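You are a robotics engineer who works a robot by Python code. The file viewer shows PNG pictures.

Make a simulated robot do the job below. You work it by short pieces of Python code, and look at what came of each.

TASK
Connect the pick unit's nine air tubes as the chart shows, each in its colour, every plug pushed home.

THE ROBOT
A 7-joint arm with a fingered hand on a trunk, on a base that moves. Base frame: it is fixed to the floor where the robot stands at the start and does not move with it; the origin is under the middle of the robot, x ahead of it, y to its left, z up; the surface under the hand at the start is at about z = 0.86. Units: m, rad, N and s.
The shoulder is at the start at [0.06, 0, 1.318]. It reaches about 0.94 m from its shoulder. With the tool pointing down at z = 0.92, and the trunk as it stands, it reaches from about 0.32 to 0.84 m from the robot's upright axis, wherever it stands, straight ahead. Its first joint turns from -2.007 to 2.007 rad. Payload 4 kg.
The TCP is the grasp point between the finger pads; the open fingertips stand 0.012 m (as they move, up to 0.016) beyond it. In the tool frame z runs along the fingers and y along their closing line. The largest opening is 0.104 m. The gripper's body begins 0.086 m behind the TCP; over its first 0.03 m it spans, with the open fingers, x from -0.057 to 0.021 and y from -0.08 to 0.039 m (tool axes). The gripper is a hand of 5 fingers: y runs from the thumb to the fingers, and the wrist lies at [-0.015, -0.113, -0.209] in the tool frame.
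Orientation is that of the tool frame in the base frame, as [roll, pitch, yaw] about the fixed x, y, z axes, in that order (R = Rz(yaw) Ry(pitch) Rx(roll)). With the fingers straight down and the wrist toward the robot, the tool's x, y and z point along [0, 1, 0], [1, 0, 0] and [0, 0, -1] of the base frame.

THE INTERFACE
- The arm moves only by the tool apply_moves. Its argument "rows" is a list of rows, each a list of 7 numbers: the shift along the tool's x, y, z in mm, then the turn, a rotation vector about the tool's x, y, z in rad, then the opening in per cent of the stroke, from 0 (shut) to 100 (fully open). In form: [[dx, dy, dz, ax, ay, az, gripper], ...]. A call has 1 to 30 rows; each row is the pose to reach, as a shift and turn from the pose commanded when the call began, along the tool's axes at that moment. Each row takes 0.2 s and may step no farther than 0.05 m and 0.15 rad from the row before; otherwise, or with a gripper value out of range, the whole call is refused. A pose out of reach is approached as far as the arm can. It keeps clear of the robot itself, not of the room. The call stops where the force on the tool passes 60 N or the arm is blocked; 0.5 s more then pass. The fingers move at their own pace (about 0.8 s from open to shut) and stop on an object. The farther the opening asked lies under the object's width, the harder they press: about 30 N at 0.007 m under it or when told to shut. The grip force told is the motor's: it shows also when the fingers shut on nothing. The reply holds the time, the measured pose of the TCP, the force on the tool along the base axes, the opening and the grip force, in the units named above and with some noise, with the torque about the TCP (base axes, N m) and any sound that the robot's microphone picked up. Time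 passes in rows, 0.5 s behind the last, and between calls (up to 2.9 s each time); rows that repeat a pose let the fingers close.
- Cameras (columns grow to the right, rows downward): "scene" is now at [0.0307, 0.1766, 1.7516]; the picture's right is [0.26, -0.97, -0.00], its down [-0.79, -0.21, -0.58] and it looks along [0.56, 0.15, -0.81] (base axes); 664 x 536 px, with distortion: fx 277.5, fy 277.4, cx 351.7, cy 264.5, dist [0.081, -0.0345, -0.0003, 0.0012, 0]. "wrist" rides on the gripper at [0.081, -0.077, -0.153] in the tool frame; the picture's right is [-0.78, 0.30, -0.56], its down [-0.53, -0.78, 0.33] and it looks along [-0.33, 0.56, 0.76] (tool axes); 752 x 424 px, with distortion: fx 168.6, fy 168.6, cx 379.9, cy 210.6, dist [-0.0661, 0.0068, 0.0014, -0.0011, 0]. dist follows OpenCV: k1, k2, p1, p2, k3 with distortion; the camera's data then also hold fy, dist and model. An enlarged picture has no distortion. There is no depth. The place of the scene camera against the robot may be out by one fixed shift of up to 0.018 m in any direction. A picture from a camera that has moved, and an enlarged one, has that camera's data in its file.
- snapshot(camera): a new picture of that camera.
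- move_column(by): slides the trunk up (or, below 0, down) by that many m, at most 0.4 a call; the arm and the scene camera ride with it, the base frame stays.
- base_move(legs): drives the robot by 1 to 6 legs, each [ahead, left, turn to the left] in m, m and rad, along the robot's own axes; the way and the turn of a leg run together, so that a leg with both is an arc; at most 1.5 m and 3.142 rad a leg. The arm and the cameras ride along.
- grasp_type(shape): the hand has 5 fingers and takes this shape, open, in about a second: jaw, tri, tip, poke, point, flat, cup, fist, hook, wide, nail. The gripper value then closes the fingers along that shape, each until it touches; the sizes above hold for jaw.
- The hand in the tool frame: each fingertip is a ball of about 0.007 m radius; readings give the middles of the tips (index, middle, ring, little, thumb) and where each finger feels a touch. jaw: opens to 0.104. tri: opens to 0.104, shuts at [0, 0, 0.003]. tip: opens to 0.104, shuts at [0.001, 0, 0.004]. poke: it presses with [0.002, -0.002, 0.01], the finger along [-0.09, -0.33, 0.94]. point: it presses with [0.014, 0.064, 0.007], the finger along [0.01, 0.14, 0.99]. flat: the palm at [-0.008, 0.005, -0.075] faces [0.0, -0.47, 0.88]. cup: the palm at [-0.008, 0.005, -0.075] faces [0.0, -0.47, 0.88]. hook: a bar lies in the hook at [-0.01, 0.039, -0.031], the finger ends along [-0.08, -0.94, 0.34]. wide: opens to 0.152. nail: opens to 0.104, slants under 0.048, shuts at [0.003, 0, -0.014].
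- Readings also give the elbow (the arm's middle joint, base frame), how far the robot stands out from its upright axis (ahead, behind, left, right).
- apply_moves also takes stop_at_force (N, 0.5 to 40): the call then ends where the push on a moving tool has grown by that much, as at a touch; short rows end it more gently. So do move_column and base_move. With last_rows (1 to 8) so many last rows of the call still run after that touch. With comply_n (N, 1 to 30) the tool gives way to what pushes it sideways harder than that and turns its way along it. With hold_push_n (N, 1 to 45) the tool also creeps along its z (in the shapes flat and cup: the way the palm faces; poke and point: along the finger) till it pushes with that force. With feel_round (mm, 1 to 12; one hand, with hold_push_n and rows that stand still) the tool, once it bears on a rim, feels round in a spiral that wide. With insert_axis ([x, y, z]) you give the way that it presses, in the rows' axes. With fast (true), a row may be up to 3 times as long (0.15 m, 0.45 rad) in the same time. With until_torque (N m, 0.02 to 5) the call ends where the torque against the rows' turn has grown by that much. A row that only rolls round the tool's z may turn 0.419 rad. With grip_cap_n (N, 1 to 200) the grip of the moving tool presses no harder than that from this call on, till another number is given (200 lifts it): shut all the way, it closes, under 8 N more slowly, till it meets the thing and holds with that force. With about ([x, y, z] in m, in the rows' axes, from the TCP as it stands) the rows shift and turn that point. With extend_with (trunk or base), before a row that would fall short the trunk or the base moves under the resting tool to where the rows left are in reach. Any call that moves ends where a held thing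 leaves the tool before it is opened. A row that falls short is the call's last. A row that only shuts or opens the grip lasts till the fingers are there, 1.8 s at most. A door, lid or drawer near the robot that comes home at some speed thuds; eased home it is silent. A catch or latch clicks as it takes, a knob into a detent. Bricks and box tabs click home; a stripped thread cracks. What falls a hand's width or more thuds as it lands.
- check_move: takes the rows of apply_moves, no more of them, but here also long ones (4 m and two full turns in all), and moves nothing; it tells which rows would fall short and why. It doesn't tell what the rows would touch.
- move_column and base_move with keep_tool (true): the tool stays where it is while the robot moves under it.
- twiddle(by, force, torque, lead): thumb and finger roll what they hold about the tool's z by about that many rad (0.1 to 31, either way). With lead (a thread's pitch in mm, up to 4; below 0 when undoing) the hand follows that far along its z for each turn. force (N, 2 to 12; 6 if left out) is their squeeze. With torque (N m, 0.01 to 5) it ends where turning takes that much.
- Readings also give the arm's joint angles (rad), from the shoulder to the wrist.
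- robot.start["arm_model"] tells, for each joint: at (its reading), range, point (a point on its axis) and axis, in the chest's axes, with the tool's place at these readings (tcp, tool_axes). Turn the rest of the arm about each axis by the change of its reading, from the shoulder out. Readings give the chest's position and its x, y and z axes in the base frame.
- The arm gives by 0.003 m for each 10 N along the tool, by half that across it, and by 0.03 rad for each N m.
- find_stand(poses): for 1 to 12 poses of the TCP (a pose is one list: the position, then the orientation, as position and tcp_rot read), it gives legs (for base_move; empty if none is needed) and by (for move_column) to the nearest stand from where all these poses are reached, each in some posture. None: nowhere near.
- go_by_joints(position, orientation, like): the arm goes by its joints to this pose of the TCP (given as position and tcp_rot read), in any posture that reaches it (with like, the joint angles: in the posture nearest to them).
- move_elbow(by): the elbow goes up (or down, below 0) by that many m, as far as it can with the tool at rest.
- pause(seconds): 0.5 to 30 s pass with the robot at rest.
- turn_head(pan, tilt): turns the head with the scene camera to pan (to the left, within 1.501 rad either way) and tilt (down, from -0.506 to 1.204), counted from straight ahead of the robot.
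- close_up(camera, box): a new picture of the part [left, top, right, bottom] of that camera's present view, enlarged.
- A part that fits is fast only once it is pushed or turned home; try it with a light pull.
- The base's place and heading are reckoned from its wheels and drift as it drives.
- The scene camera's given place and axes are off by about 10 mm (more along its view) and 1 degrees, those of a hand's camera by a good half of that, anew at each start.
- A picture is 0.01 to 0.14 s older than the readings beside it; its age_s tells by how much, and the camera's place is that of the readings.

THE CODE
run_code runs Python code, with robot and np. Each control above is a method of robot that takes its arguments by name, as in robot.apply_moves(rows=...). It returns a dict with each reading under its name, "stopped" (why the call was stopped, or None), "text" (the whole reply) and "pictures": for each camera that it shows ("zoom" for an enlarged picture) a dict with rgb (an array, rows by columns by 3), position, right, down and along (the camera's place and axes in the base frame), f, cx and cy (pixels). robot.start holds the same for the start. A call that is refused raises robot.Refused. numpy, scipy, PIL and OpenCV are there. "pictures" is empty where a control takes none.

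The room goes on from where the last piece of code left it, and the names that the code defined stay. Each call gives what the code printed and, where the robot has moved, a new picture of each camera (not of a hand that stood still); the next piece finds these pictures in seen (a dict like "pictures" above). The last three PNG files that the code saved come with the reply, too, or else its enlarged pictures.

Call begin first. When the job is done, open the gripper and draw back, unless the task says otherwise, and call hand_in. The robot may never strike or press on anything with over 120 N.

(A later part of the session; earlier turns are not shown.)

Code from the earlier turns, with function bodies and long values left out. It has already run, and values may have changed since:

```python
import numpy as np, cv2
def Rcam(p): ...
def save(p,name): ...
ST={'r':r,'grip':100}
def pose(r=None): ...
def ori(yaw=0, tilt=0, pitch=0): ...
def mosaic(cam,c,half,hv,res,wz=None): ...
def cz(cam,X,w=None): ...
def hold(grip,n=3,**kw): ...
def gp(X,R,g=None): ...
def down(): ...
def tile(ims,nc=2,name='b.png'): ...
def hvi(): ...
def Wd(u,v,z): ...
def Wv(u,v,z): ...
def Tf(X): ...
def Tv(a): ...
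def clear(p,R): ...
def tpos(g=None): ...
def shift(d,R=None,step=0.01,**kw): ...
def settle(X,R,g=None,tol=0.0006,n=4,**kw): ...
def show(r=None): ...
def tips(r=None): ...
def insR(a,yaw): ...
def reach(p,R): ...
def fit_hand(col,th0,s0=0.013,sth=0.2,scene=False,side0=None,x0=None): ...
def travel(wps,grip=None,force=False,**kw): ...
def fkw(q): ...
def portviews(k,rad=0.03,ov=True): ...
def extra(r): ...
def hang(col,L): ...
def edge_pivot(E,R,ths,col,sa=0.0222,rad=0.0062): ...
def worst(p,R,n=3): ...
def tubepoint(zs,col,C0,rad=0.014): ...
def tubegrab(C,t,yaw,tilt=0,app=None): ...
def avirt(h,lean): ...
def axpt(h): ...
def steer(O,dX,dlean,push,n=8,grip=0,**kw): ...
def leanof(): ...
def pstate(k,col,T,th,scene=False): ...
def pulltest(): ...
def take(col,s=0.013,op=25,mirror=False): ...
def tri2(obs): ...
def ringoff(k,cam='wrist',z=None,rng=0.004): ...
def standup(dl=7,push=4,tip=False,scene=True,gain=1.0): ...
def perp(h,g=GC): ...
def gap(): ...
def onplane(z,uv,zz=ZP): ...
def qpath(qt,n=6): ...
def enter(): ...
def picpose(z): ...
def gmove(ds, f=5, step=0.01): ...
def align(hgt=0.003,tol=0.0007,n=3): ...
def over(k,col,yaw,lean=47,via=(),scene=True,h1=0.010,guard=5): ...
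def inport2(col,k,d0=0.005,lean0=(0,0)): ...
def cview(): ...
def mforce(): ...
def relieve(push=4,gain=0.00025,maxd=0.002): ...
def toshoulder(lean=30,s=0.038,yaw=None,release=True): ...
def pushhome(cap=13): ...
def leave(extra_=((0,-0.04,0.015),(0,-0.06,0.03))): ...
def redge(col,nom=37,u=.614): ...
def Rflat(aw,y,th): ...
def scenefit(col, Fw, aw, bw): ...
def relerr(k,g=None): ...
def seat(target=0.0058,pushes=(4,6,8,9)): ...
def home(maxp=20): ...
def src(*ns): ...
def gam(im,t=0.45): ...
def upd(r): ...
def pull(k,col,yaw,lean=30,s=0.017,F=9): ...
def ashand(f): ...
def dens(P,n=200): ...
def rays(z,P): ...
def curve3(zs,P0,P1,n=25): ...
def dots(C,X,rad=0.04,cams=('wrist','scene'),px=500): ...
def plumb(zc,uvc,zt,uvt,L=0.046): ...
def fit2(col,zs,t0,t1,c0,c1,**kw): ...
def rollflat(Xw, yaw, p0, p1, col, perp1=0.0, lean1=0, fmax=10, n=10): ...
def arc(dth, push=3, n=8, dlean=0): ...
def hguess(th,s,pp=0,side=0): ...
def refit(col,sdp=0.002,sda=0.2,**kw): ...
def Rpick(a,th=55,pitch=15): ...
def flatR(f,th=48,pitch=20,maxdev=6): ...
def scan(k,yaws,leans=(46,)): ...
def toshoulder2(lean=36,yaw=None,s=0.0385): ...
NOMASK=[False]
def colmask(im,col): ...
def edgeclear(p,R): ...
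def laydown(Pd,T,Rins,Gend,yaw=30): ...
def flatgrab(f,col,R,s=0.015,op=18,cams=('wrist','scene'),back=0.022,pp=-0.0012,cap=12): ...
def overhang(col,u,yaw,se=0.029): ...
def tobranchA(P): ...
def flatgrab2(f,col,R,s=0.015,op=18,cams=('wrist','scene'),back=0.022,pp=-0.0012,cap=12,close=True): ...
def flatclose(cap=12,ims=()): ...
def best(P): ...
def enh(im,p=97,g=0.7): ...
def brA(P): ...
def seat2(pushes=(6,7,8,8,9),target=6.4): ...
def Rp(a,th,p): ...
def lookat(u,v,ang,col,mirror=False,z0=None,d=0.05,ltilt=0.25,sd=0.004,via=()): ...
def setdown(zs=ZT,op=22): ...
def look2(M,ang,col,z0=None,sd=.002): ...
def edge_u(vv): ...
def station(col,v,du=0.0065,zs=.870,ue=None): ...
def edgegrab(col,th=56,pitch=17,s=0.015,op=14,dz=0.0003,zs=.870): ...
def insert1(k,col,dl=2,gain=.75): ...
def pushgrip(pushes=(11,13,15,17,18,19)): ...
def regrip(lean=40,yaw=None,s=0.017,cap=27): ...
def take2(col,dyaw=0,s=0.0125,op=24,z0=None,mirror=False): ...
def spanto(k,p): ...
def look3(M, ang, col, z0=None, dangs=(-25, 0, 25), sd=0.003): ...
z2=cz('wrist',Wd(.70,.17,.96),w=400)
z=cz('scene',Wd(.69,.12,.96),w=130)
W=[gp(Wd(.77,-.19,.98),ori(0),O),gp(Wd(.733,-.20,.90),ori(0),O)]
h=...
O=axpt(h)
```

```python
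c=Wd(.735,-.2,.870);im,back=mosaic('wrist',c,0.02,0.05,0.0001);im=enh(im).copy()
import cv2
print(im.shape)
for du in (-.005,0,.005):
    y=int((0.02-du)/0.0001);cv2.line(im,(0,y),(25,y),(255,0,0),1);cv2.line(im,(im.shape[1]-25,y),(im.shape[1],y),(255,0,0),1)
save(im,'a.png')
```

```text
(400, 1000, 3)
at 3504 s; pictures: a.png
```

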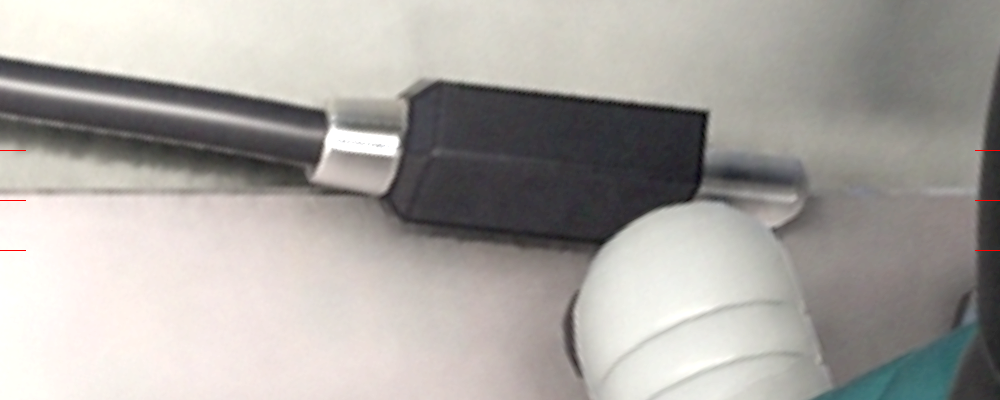

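```python
F,a,b=ST['lk'];M=F-0.0145*a;R=ori(np.radians(-2));tips()
ft=np.array(ST['r']['fingertips']);IT=ft[0].copy();print(IT)
X=M+Wv(0.0065+0.007+0.004,0,0);X[2]=0.8790
settle(X+[0,0,0.01],R,g=IT,stop_at_force=2,n=1);settle(X,R,g=IT,stop_at_force=2,n=2,tol=0.0005);i1=enh(hvi())
r=shift(Wv(-0.0095,0,0),step=0.0015,stop_at_force=2.5);print(r['stopped']);i2=enh(hvi())
shift(Wv(0.004,0,0),step=0.002);shift(np.array([0,0,0.02]),step=0.006);upd(robot.pause(seconds=0.5))
im=look3(Tf(M)+[-0.005,0.001,0],-93,'black',z0=.876,dangs=(-6,0,6),sd=0.002);tile([i1,i2,im],4)
```

```text
w 0.0301 gf 0.1 F [0.2, -0.1, -0.5] i [1.8, 23.2, -12.8] t [2.2, -22.3, -15.5] touch None None 
[ 0.0018  0.0232 -0.0128]
None
fit mid [ 0.7325 -0.2004  0.876 ] ang -95.1 el 0.0 score 0.00 241
at 3511 s; pictures: scene, wrist, b.png
```

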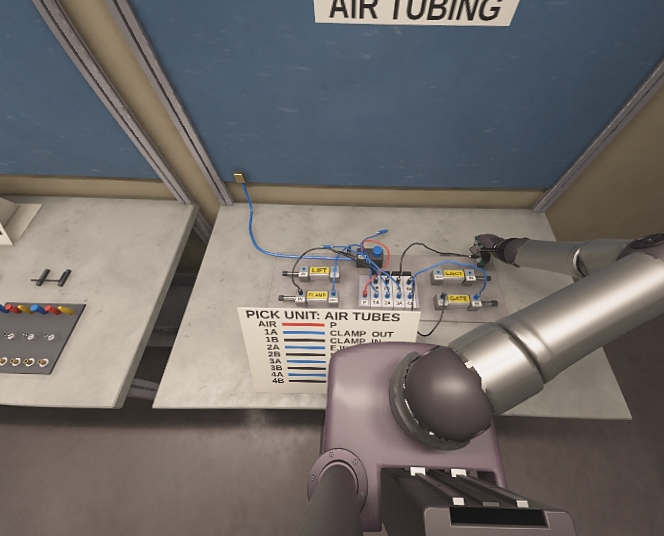

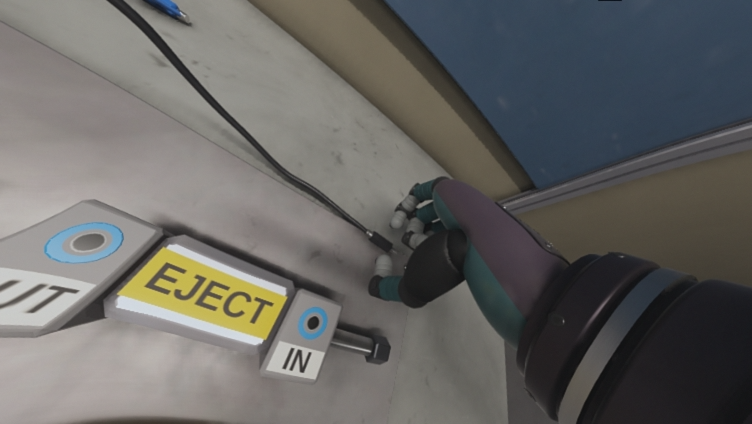

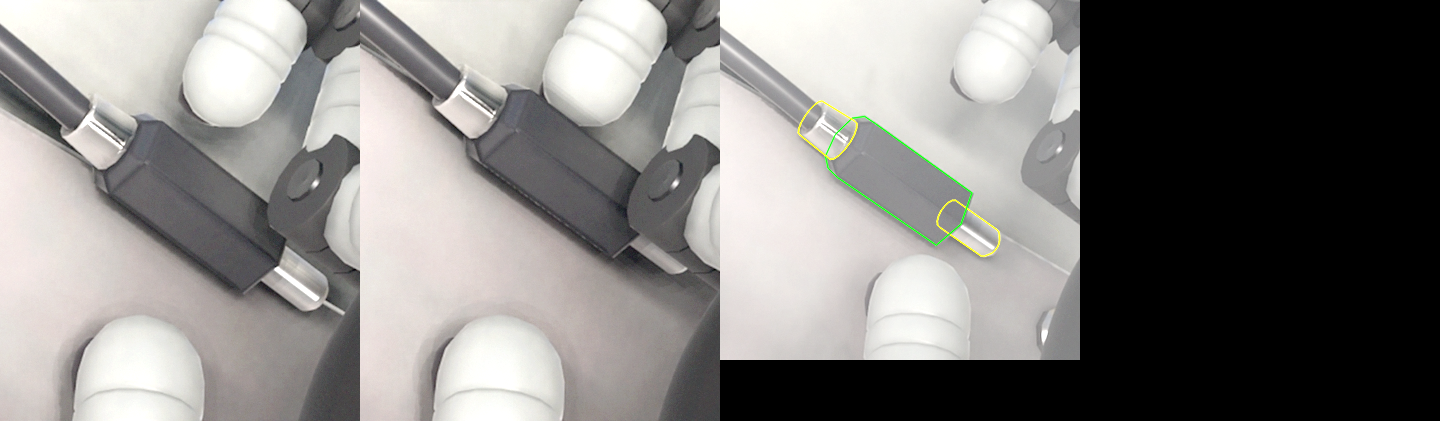

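```python
edgegrab('black')
```

```text
{'chart': 0.25, 'wall': 0.173, 'table': -0.001, 'unit': 0.004, 'plugs': 0.095} reach 0.538 cam [ 0.694 -0.053  0.967]
fit mid [ 0.7324 -0.1988  0.876 ] ang -95.4 el 0.0 score 0.00 245
moved [-0.1  1.6  0. ]
G-X [-1.9  0.3 -0.3] F [ 1.   0.2 -0.5]
G [ 0.7331 -0.1986  0.8753] F [0.8, 0.7, -0.5] elbow [ 0.512 -0.105  1.381] arm-chart 0.180 q [0.656, 1.346, 0.314, 1.401, -2.044, 0.522, 1.08]
at 3518 s; pictures: scene, wrist, b.png
```

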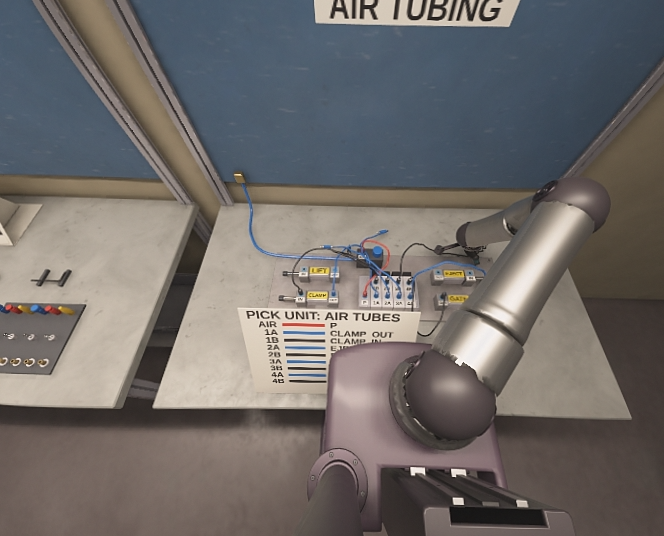

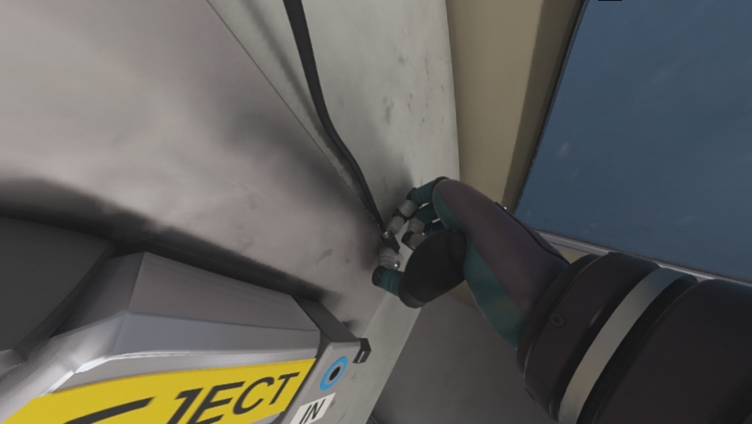

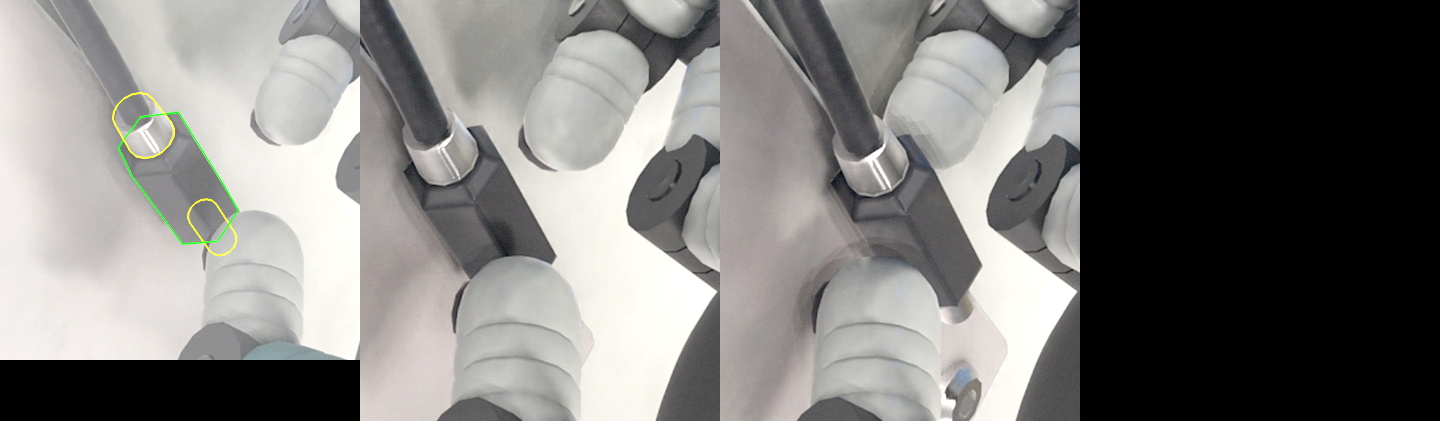

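```python
def closelift(col):
    NOMASK[0]=(col=='black')
    try:
        h=flatclose(12);gf=ST['r']['grip_force'];print('gf',gf,'gap',gap())
        if gf>9:
            shift(np.array([0,0,0.006]),step=0.002,stop_at_force=4);tips()
            hold(0,3,grip_cap_n=16);tips()
            shift(np.array([0,0,0.02]),step=0.005,stop_at_force=4);tips()
            im0=h['im'];h=fit_hand(col,h['th'],s0=h['s'],scene=False);ST['h']=h;print(np.round(perp(h),4));tile([enh(im0),enh(h['im'])],4)
    finally: NOMASK[0]=False
closelift('black')
```

```text
w 0.0086 gf 8.1 F [2.0, 2.0, -0.2] i [2.6, 11.9, -13.5] t [3.1, -12.7, -15.2] touch [2.8, 6.1, -12.0] [2.6, -6.9, -15.1] 
w 0.0086 gf 11.7 F [2.2, 2.4, -0.2] i [4.2, 10.8, -13.9] t [3.0, -11.2, -14.6] touch [4.8, 6.1, -11.8] [2.6, -5.6, -14.0] 
hand fit: s 14.3 theta 56.5 side -2.0 roll 12.1 off [-0.6  0.  -0.9] tip [-18.9  -1.1  -0.6] score 275 spread 0.2mm 
[-0.0009  0.0142  0.0013]
gf 11.7 gap 22.043819995635964
w 0.0084 gf 11.8 F [-0.3, 0.4, -0.4] i [4.8, 9.4, -13.4] t [3.0, -11.4, -16.1] touch [2.6, 5.9, -13.1] [3.0, -5.7, -14.8] 
w 0.0077 gf 16.3 F [-0.5, -0.6, 0.7] i [5.2, 10.2, -14.5] t [3.0, -11.4, -16.1] touch [2.8, 4.2, -13.0] [3.0, -6.7, -14.1] 
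w 0.0076 gf 16.6 F [0.6, -0.2, -0.5] i [5.2, 10.2, -14.5] t [3.0, -11.4, -16.1] touch [2.8, 5.7, -13.1] [3.3, -7.2, -14.3] 
hand fit: s 14.9 theta 57.1 side -0.3 roll 13.3 off [-0.2 -0.4 -0.4] tip [-18.7  -1.1  -1. ] score 283 spread 0.8mm 
[-0.0009  0.0139  0.0005]
at 3525 s; pictures: scene, wrist, b.png
```

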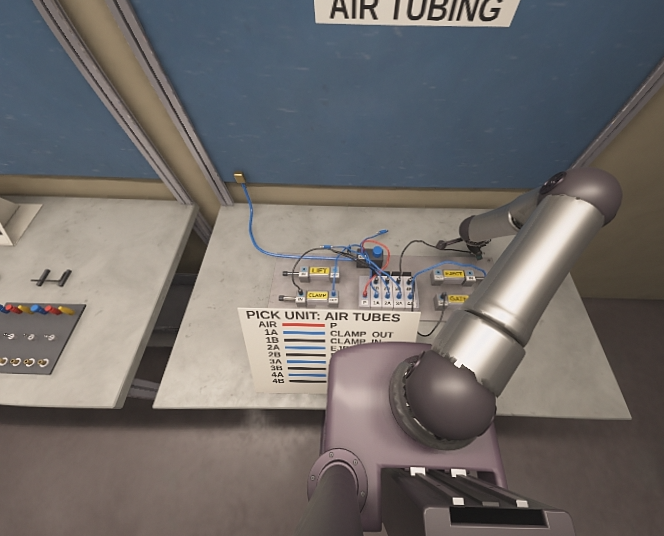

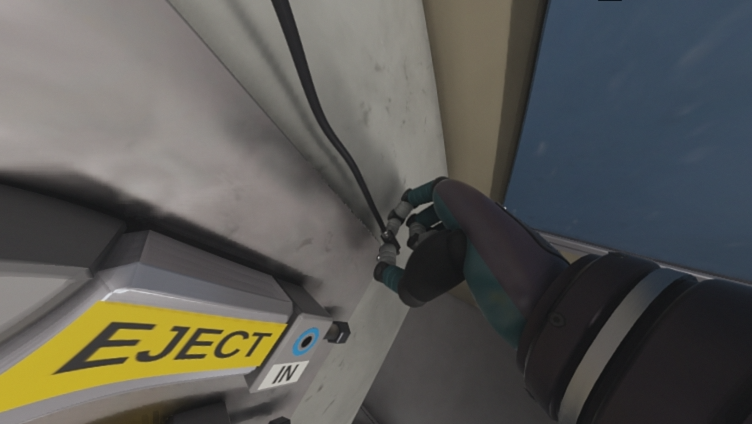

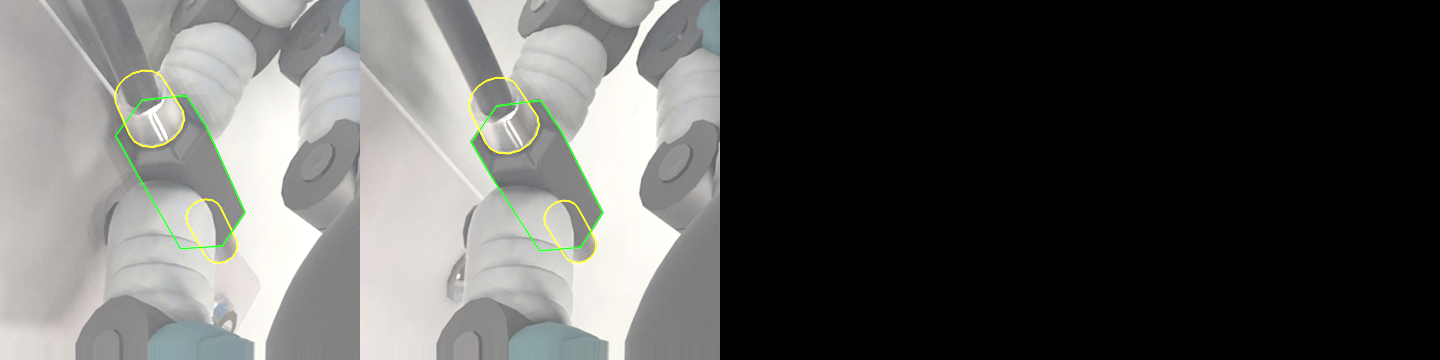

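```python
h=ST['h'];O=axpt(h);R0=pose()[1]
def Rins(yaw,lean=47): return insR(avirt(ST['h'],min(ST['h']['th'],np.radians(lean))),np.radians(yaw))
W=[gp(Wd(.73,-.18,1.02),R0,O),gp(Wd(.71,-.12,1.14),ori(np.radians(15),np.radians(5)),O),gp(Wd(.69,-.02,1.23),ori(np.radians(40),np.radians(25)),O)]
print([spanto('B3',p) for p in W],[clear(*p) for p in W],[round(reach(*p),3) for p in W])
travel(W,step=0.015,stop_at_force=2.5);tips();show()
h=fit_hand('black',h['th'],s0=h['s'],scene=False);ST['h']=h
zs=cz('scene',Wd(.63,.25,1.0),w=170);zw=cz('wrist',Wd(.62,.25,1.0),w=260);save(zs['rgb'],'a.png');save(enh(zw['rgb']),'b.png')
```

```text
[0.307, 0.303, 0.313] [{'chart': 0.236, 'wall': 0.177, 'table': 0.142, 'unit': 0.117, 'plugs': 0.151}, {'chart': 0.257, 'wall': 0.202, 'table': 0.273, 'unit': 0.22, 'plugs': 0.216}, {'chart': 0.272, 'wall': 0.201, 'table': 0.363, 'unit': 0.299, 'plugs': 0.291}] [np.float64(0.485), np.float64(0.469), np.float64(0.514)]
w 0.0072 gf 15.7 F [-0.1, 0.2, 1.0] i [2.6, 9.7, -13.9] t [2.8, -12.0, -15.7] touch [1.4, 4.7, -12.4] [3.2, -7.1, -14.2] 
G [ 0.6906 -0.0198  1.2296] F [-0.1, 0.2, 1.0] elbow [ 0.321 -0.218  1.418] arm-chart 0.207 q [1.328, 1.223, 1.48, 1.497, -0.506, 1.183, -0.574] 
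hand fit: s 13.9 theta 61.3 side -4.6 roll 9.4 off [-0.  -0.1 -0.1] tip [-20.   -3.3  -2.5] score 465 spread 0.3mm
at 3543 s; pictures: scene, wrist, a.png, b.png
```

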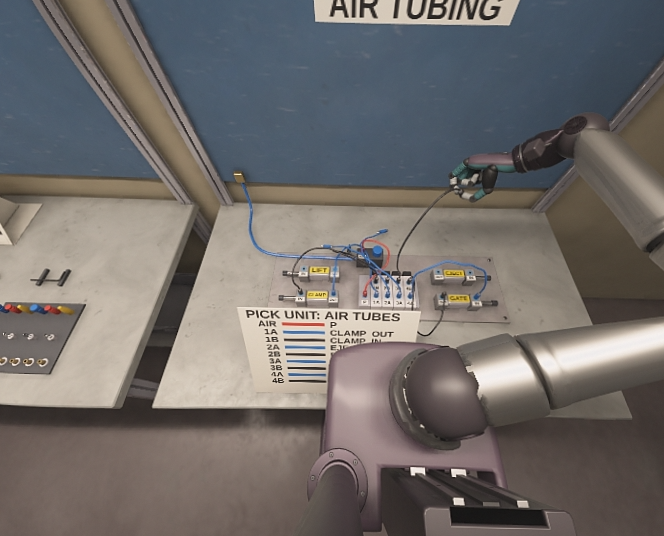

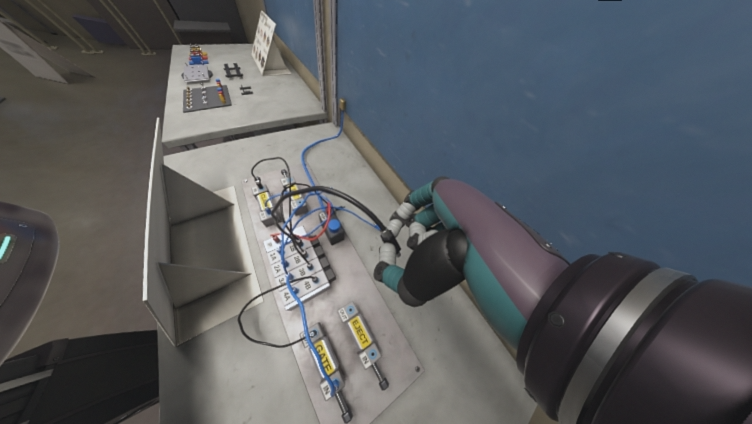

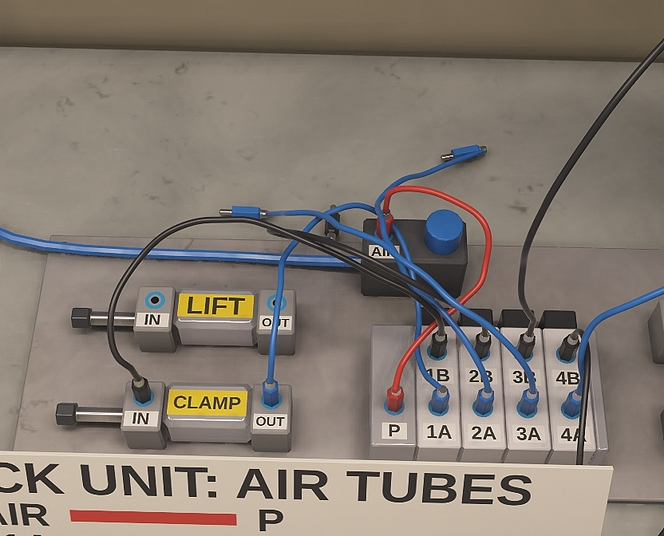

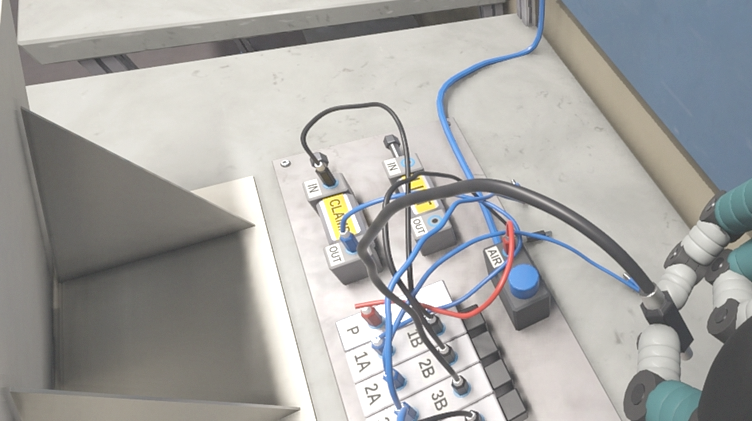

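```python
for z_ in (zs,zw): z_['Rc']=Rcam(z_)
CIs=[(138,385),(113,345),(112,305),(130,262),(165,230),(215,219),(260,220),(310,238),(365,265),(410,288),(437,315),(440,335)]
CIw=[(318,158),(303,135),(315,113),(345,104),(380,104),(402,122),(408,160),(408,220),(409,270),(417,300),(432,318)]
XCI,D=curve3((zs,zw),CIs,CIw,n=16);print(np.c_[XCI,D].round(3))
COs=[(271,385),(275,320),(283,255),(310,225),(345,208),(370,207),(390,235),(412,275),(417,340),(422,370),(438,392)]
COw=[(346,232),(345,215),(365,203),(400,197),(450,196),(490,198),(512,215),(510,245),(490,272),(450,302),(410,320),(385,335)]
XCO,D=curve3((zs,zw),COs,COw,n=16);print(np.c_[XCO,D].round(3))
```

```text
[[0.552 0.402 0.955 0.011]
 [0.555 0.411 0.985 0.   ]
 [0.572 0.415 1.005 0.   ]
 [0.596 0.413 1.014 0.   ]
 [0.619 0.404 1.02  0.   ]
 [0.638 0.387 1.026 0.   ]
 [0.646 0.364 1.035 0.   ]
 [0.651 0.339 1.034 0.   ]
 [0.648 0.313 1.04  0.   ]
 [0.642 0.288 1.041 0.   ]
 [0.634 0.264 1.036 0.   ]
 [0.625 0.242 1.029 0.   ]
 [0.616 0.219 1.024 0.   ]
 [0.608 0.196 1.017 0.   ]
 [0.6   0.174 1.    0.   ]
 [0.602 0.161 0.945 0.   ]]
[[0.556 0.297 0.944 0.004]
 [0.563 0.291 0.975 0.   ]
 [0.583 0.292 0.988 0.   ]
 [0.614 0.295 0.98  0.   ]
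 [0.65  0.294 0.964 0.   ]
 [0.675 0.284 0.964 0.   ]
 [0.684 0.266 0.981 0.   ]
 [0.725 0.245 0.939 0.   ]
 [0.716 0.22  0.959 0.001]
 [0.702 0.204 0.947 0.   ]
 [0.679 0.191 0.94  0.   ]
 [0.655 0.181 0.939 0.   ]
 [0.632 0.178 0.932 0.   ]
 [0.606 0.178 0.927 0.   ]
 [0.578 0.175 0.931 0.   ]
 [0.556 0.165 0.939 0.006]]
at 3543 s; pictures: none, as the robot has not moved
```

```python
h=ST['h'];O=axpt(h)
W=[gp(Wd(.68,.10,1.27),ori(np.radians(60),np.radians(35)),O),gp(Wd(.685,.24,1.22),ori(np.radians(78),np.radians(44)),O),gp(Wd(.69,.35,1.12),Rins(88),O),gp(Wd(.675,.40,1.0),Rins(88),O)]
print([spanto('B3',p) for p in W],[clear(*p) for p in W],[round(reach(*p),3) for p in W])
r=upd(robot.move_elbow(by=0.1));show()
travel(W[:2],step=0.015,stop_at_force=2.5);tips();show()
zs=cz('scene',Wd(.63,.25,1.05),w=200);save(zs['rgb'],'a.png')
```

```text
[0.329, 0.32, 0.323, 0.323] [{'chart': 0.268, 'wall': 0.182, 'table': 0.401, 'unit': 0.306, 'plugs': 0.301}, {'chart': 0.259, 'wall': 0.109, 'table': 0.342, 'unit': 0.258, 'plugs': 0.238}, {'chart': 0.247, 'wall': 0.075, 'table': 0.241, 'unit': 0.193, 'plugs': 0.169}, {'chart': 0.258, 'wall': 0.09, 'table': 0.121, 'unit': 0.078, 'plugs': 0.119}] [np.float64(0.53), np.float64(0.566), np.float64(0.614), np.float64(0.636)]
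G [ 0.6899 -0.02    1.2298] F [-0.9, -0.3, -0.4] elbow [ 0.335 -0.161  1.512] arm-chart 0.208 q [1.232, 0.925, 1.089, 1.501, -0.024, 1.098, -0.911] 
w 0.0075 gf 15.9 F [0.1, -0.2, -0.2] i [3.3, 10.1, -13.9] t [3.2, -12.3, -15.0] touch [2.2, 4.7, -13.1] [3.5, -7.2, -14.6] 
G [0.6838 0.2414 1.2202] F [0.1, -0.2, -0.2] elbow [ 0.512 -0.066  1.448] arm-chart 0.196 q [0.56, 1.136, 1.077, 1.274, -0.014, 1.421, -0.81]
at 3558 s; pictures: scene, wrist, a.png
```

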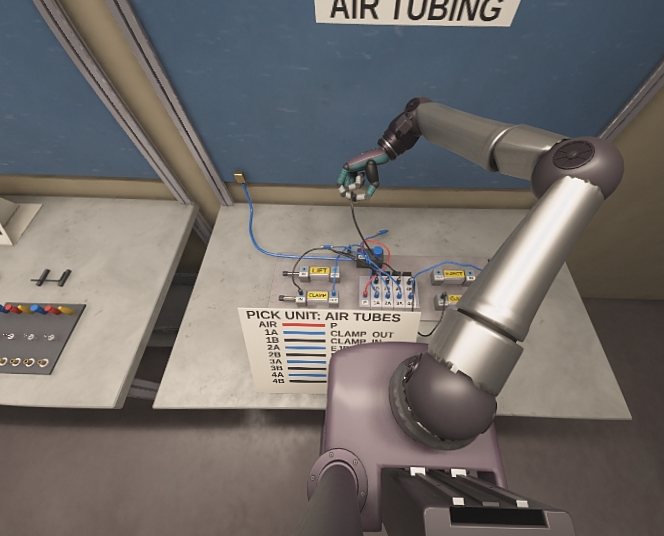

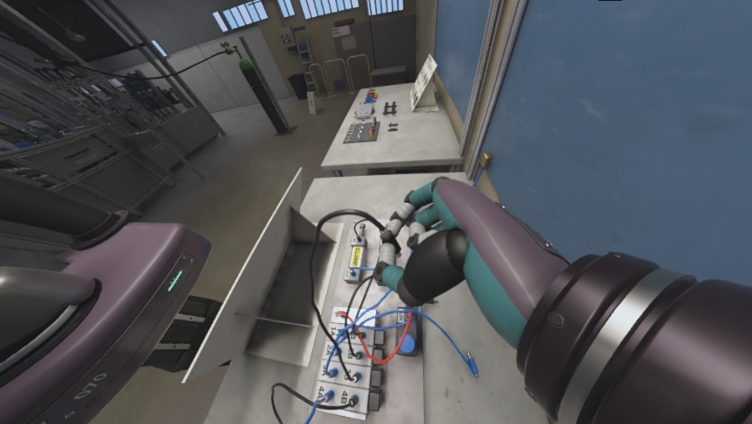

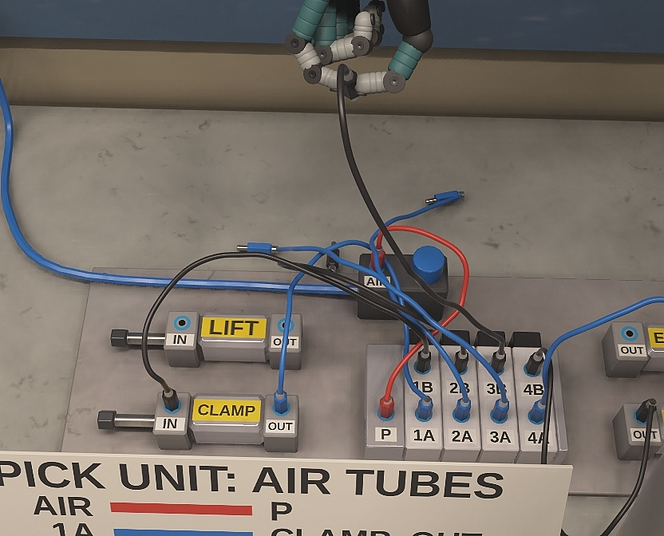

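```python
h=fit_hand('black',h['th'],s0=h['s'],scene=True);ST['h']=h;O=axpt(h)
W=[gp(Wd(.70,.35,1.12),Rins(88),O),gp(Wd(.69,.40,1.0),Rins(88),O)]
travel(W,step=0.012,stop_at_force=2.5);tips();show()
h=fit_hand('black',h['th'],s0=h['s'],scene=True);ST['h']=h;tile(h['ims'],4)
zs=cz('scene',Wd(.63,.27,1.0),w=170);save(zs['rgb'],'a.png')
```

```text
hand fit: s 14.0 theta 62.7 side -4.5 roll 9.6 off [-0.3 -0.4 -0.6] tip [-20.1  -3.5  -3.1] score 801 spread 0.5mm [0.2 0.4]
w 0.0075 gf 16.1 F [-1.2, -0.4, 0.0] i [3.3, 10.1, -13.9] t [2.5, -12.0, -15.4] touch [2.0, 5.6, -11.3] [1.9, -7.2, -13.8] 
G [0.6894 0.4022 0.9997] F [-1.2, -0.4, 0.0] elbow [0.592 0.086 1.272] arm-chart 0.110 q [0.054, 1.656, 0.976, 0.775, -0.11, 1.382, -1.012] 
hand fit: s 14.2 theta 62.9 side -3.4 roll 11.1 off [-0.1 -0.4 -0.3] tip [-20.5  -2.9  -3.1] score 759 spread 1.1mm [ 0.3 -0.1]
at 3572 s; pictures: scene, wrist, b.png, a.png
```

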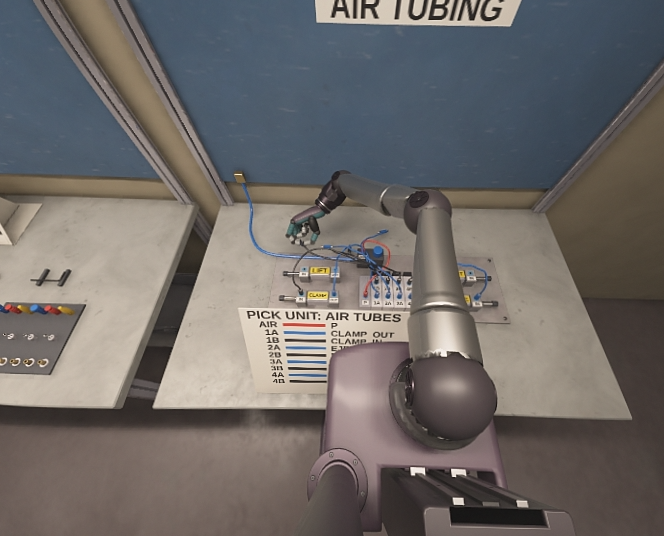

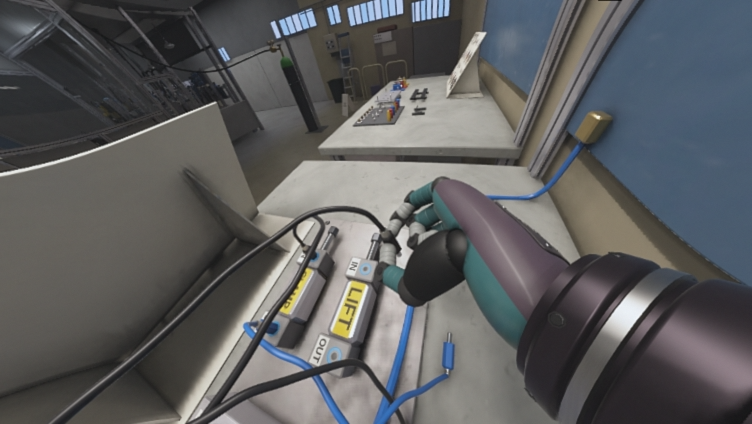

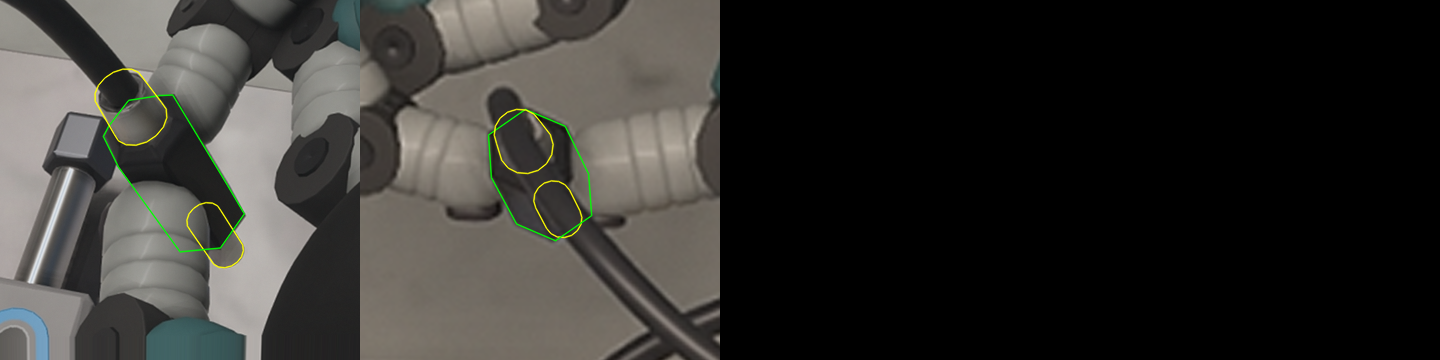

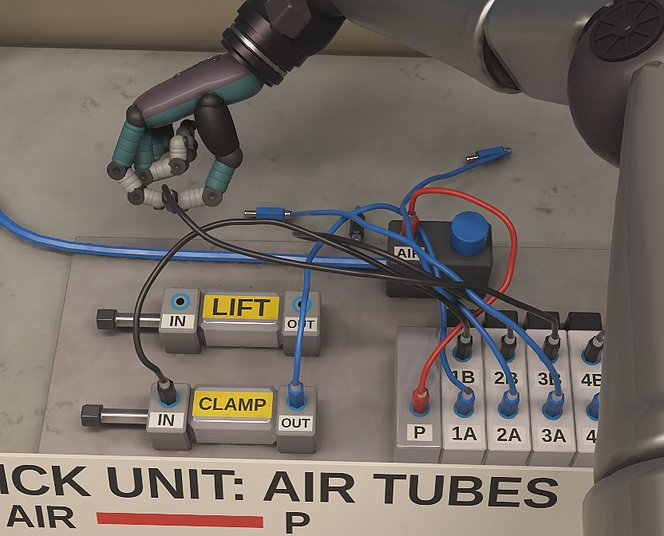

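```python
over('LI','black',88,47,via=[(Wd(.675,.403,.945),None)],h1=.010,guard=3.5)
zs=cz('scene',Wd(.63,.27,1.0),w=170);save(zs['rgb'],'a.png')
```

```text
hand fit: s 15.0 theta 61.3 side -4.8 roll 7.9 off [-0.2  0.3 -0.3] tip [-20.4  -3.1  -1.9] score 721 spread 0.6mm [1.  0.3]
ring LI wrist off mm 0.1 -2.3 score 31.5
hand fit: s 14.9 theta 60.8 side -4.9 roll 9.8 off [-0.2  0.2 -0.4] tip [-20.3  -3.3  -1.8] score 714 spread 0.2mm [-0.3 -0.3]
ring LI wrist off mm 0.2 -0.9 score 23.0
ring LI scene off mm -0.1 -0.9 score 24.6
  scene [ 0.4 -0.1  3.2] 199  wrist [ 0.5 -0.   3.6]
tip-ring [0.4 0.1 3.5]
G [0.6385 0.4007 0.9439] F [0.3, 0.7, 0.2] elbow [0.586 0.063 1.248] arm-chart 0.097 q [0.124, 1.735, 0.967, 0.949, -0.159, 1.213, -1.063] 
{'chart': 0.22, 'wall': 0.126, 'table': 0.065, 'unit': 0.02, 'plugs': 0.071}
at 3577 s; pictures: scene, wrist, b.png, a.png
```

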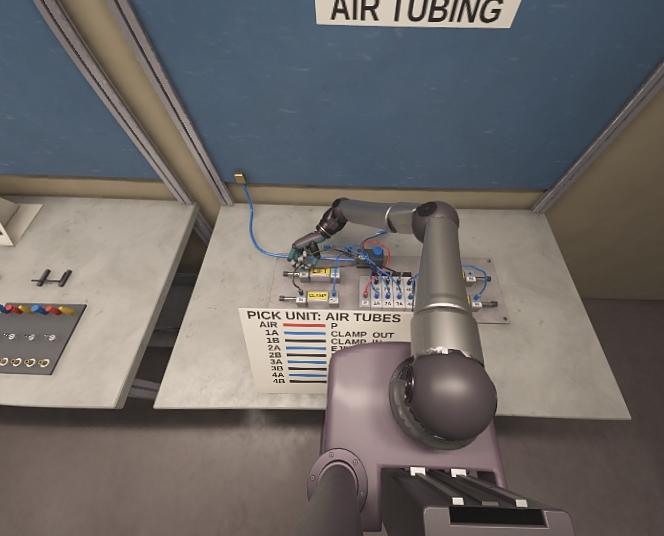

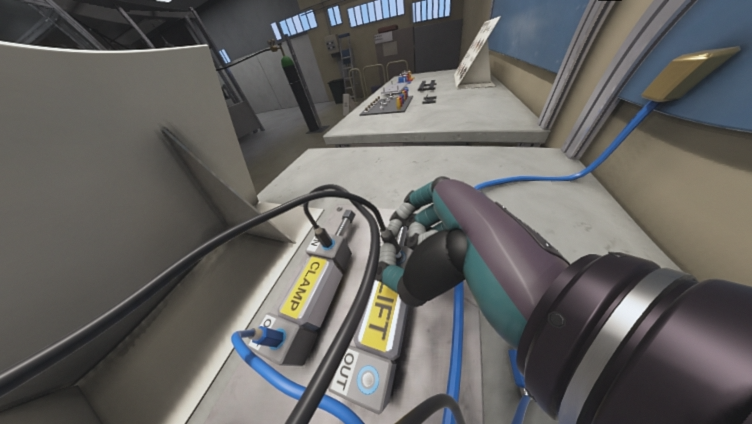

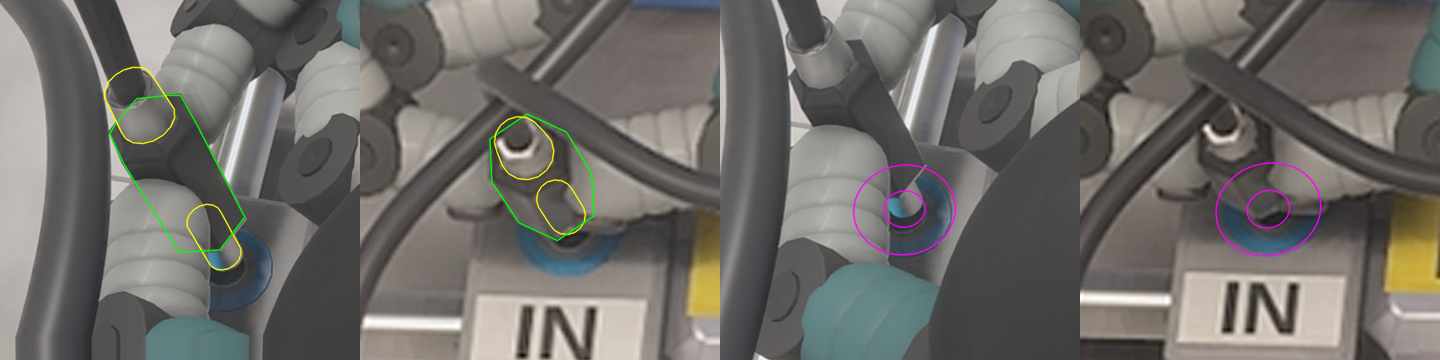

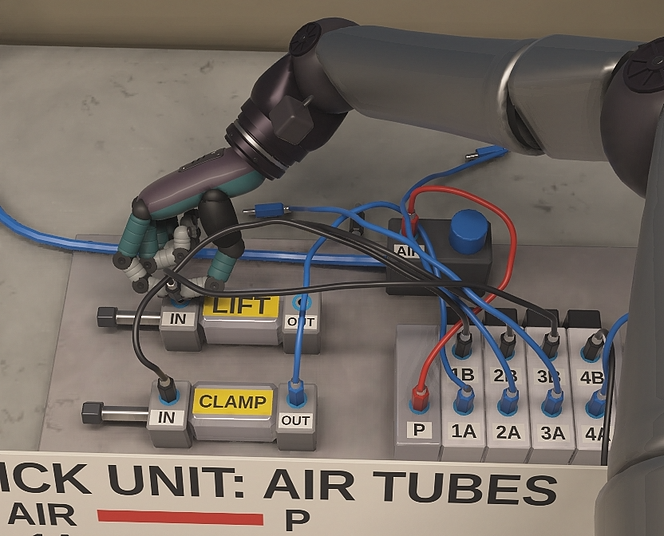

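```python
insert1('LI','black',dl=1,gain=.6)
```

```text
ring LI wrist off mm 0.2 -0.9 score 23.1
ring LI scene off mm 0.0 -0.9 score 24.3
  scene [ 0.4 -0.1  3.2] 199  wrist [ 0.5 -0.   3.6]
tip-ring [0.4 0.1 3.4]
stopped in row 7: th
ring LI wrist off mm -0.5 -3.2 score 12.5
ring LI scene off mm 0.0 -1.1 score 11.7
tip-ring [-1.  -1.4 -2.8] by arm -2.5 [ 0.3 -0.2  4.5]
hand fit: s 14.4 theta 61.2 side -5.8 roll 6.4 off [-0.2  0.2 -0.4] tip [-19.5  -3.7  -2.3] score 560 spread 2.7mm [1.6 0.7]
 lean 47.0 plug axis [ 0.242 -0.029 -0.97 ] incl 14.1 tip-T [-1.2 -1.9 -1.8] O-T [-7.6 -1.1 23.8] F [ 0.3 -0.2  4.5] unit 0.014
[-0.0006  0.014   0.0005]
at 3581 s; pictures: scene, wrist, a.png
```

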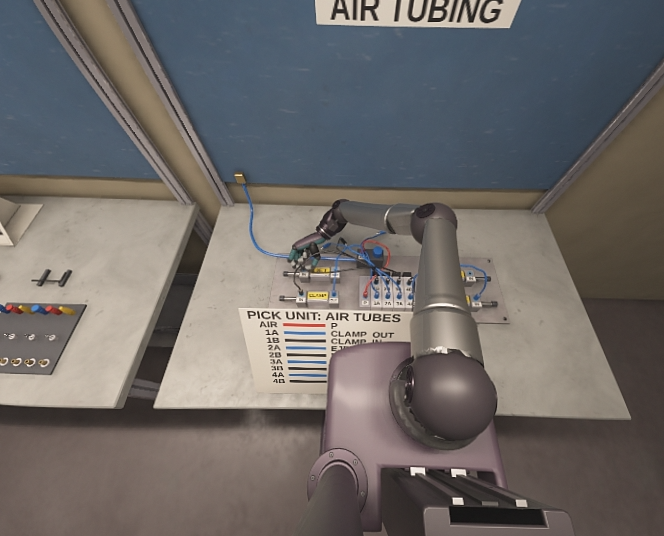

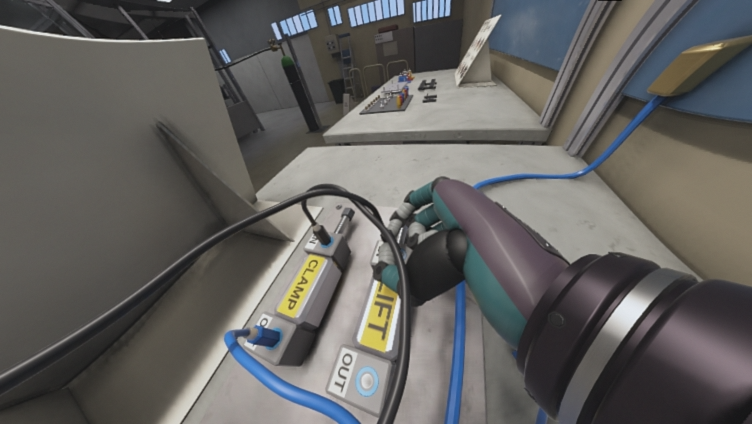

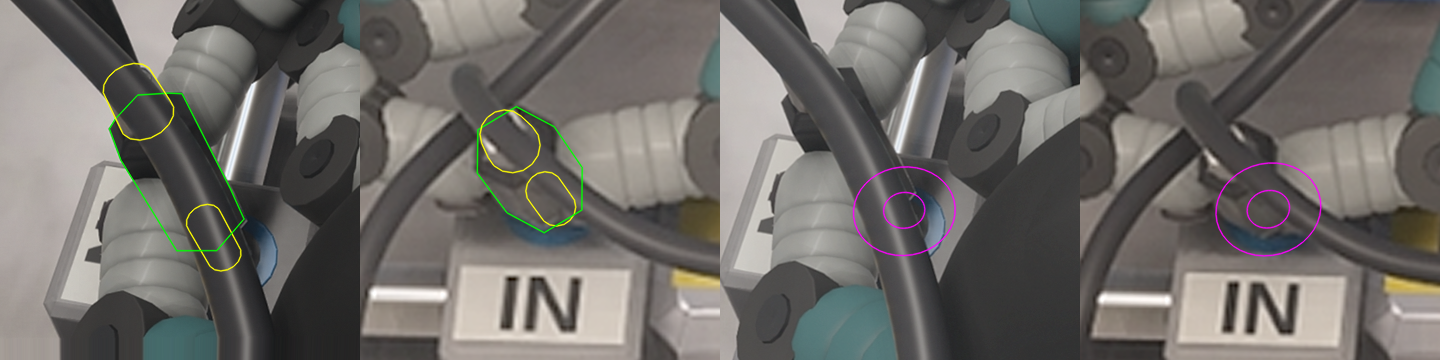

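```python
h=ST['h'];O=axpt(h);T=ST['T']
for i in range(2):
    dX=Wv(0.0024,0.0004,0)
    r=steer(O,dX,0,3.5,n=4);r=hold(0,3,hold_push_n=4,insert_axis=down())
    print(Tv(mforce()).round(1),'O-T',(Tv(tpos(O)-T)*1000).round(1),'gap %.1f'%gap())
h=pstate('LI','black',T,np.radians(52),scene=True);tile([enh(i) for i in h['ims']+portviews('LI')],4)
```

```text
[-1.3  0.1  3.2] O-T [-3.8  1.5 24.6] gap 22.6
[-3.2 -0.4  3.3] O-T [-3.5  1.5 25.1] gap 22.6
hand fit: s 14.3 theta 51.4 side -7.4 roll 3.7 off [-0. -0. -0.] tip [-16.6  -4.5   1.6] score 551 spread 2.0mm [-0.6 -0. ]
 lean 47.1 plug axis [ 0.072 -0.047 -0.996] incl 4.9 tip-T [-2.1  0.1 -1.2] O-T [-4.   1.4 25. ] F [-2.6  0.2  2.9] unit 0.013
at 3584 s; pictures: scene, wrist, b.png
```

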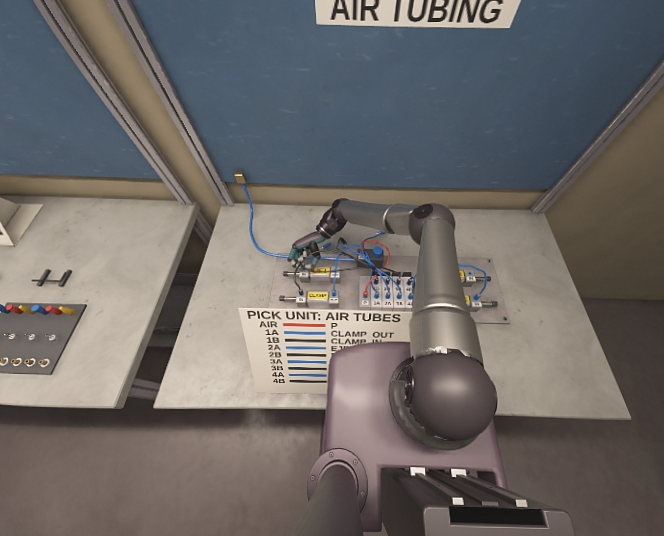

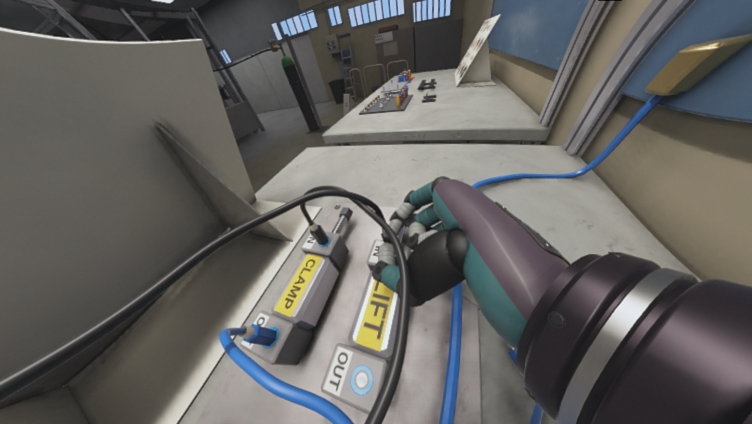

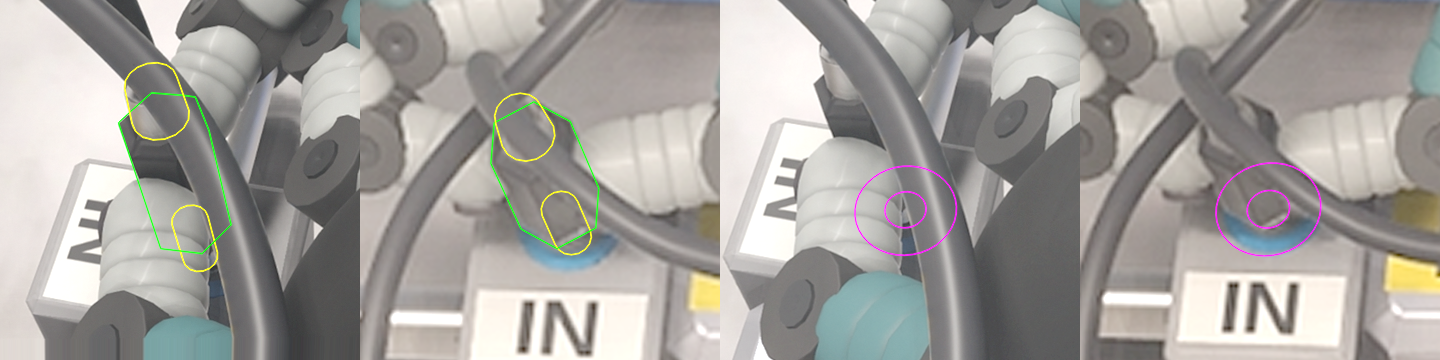

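```python
r=steer(axpt(ST['h']),Wv(0.0006,-0.0004,0),np.radians(1.5),4.5,n=3);print(Tv(mforce()).round(1))
print(seat2())
```

```text
[-3.6 -1.2  3.5]
6 [-1.6 -3.7  3.5] gap 22.0 [ 0.3 -3.2 -3.5]
7 [-1.5  0.3  7. ] gap 22.5 [ 0.8 -1.5 -4.5]
8 [-1.5  0.6  7.7] gap 22.0 [ 0.8 -1.5 -4.6]
8 [-1.6 -0.   7.5] gap 22.0 [ 0.5 -1.7 -4.9]
9 [-1.4  0.2  9.6] gap 22.0 [-0.8 -1.8 -5.5]
hand fit: s 13.4 theta 51.0 side -5.1 roll 8.8 off [-0.4  0.3 -0.4] tip [-16.1  -3.2   0.5] score 608 spread 1.1mm [1.3 0.1]
 lean 45.8 plug axis [ 0.09  -0.005 -0.996] incl 5.2 tip-T [-0.3 -0.5 -4.2] O-T [-2.6 -0.4 21.1] F [-1.   0.6  8.5] unit 0.009
[-0.0008  0.0126  0.0005]
-4.237224337957479
at 3593 s; pictures: scene, wrist, b.png
```

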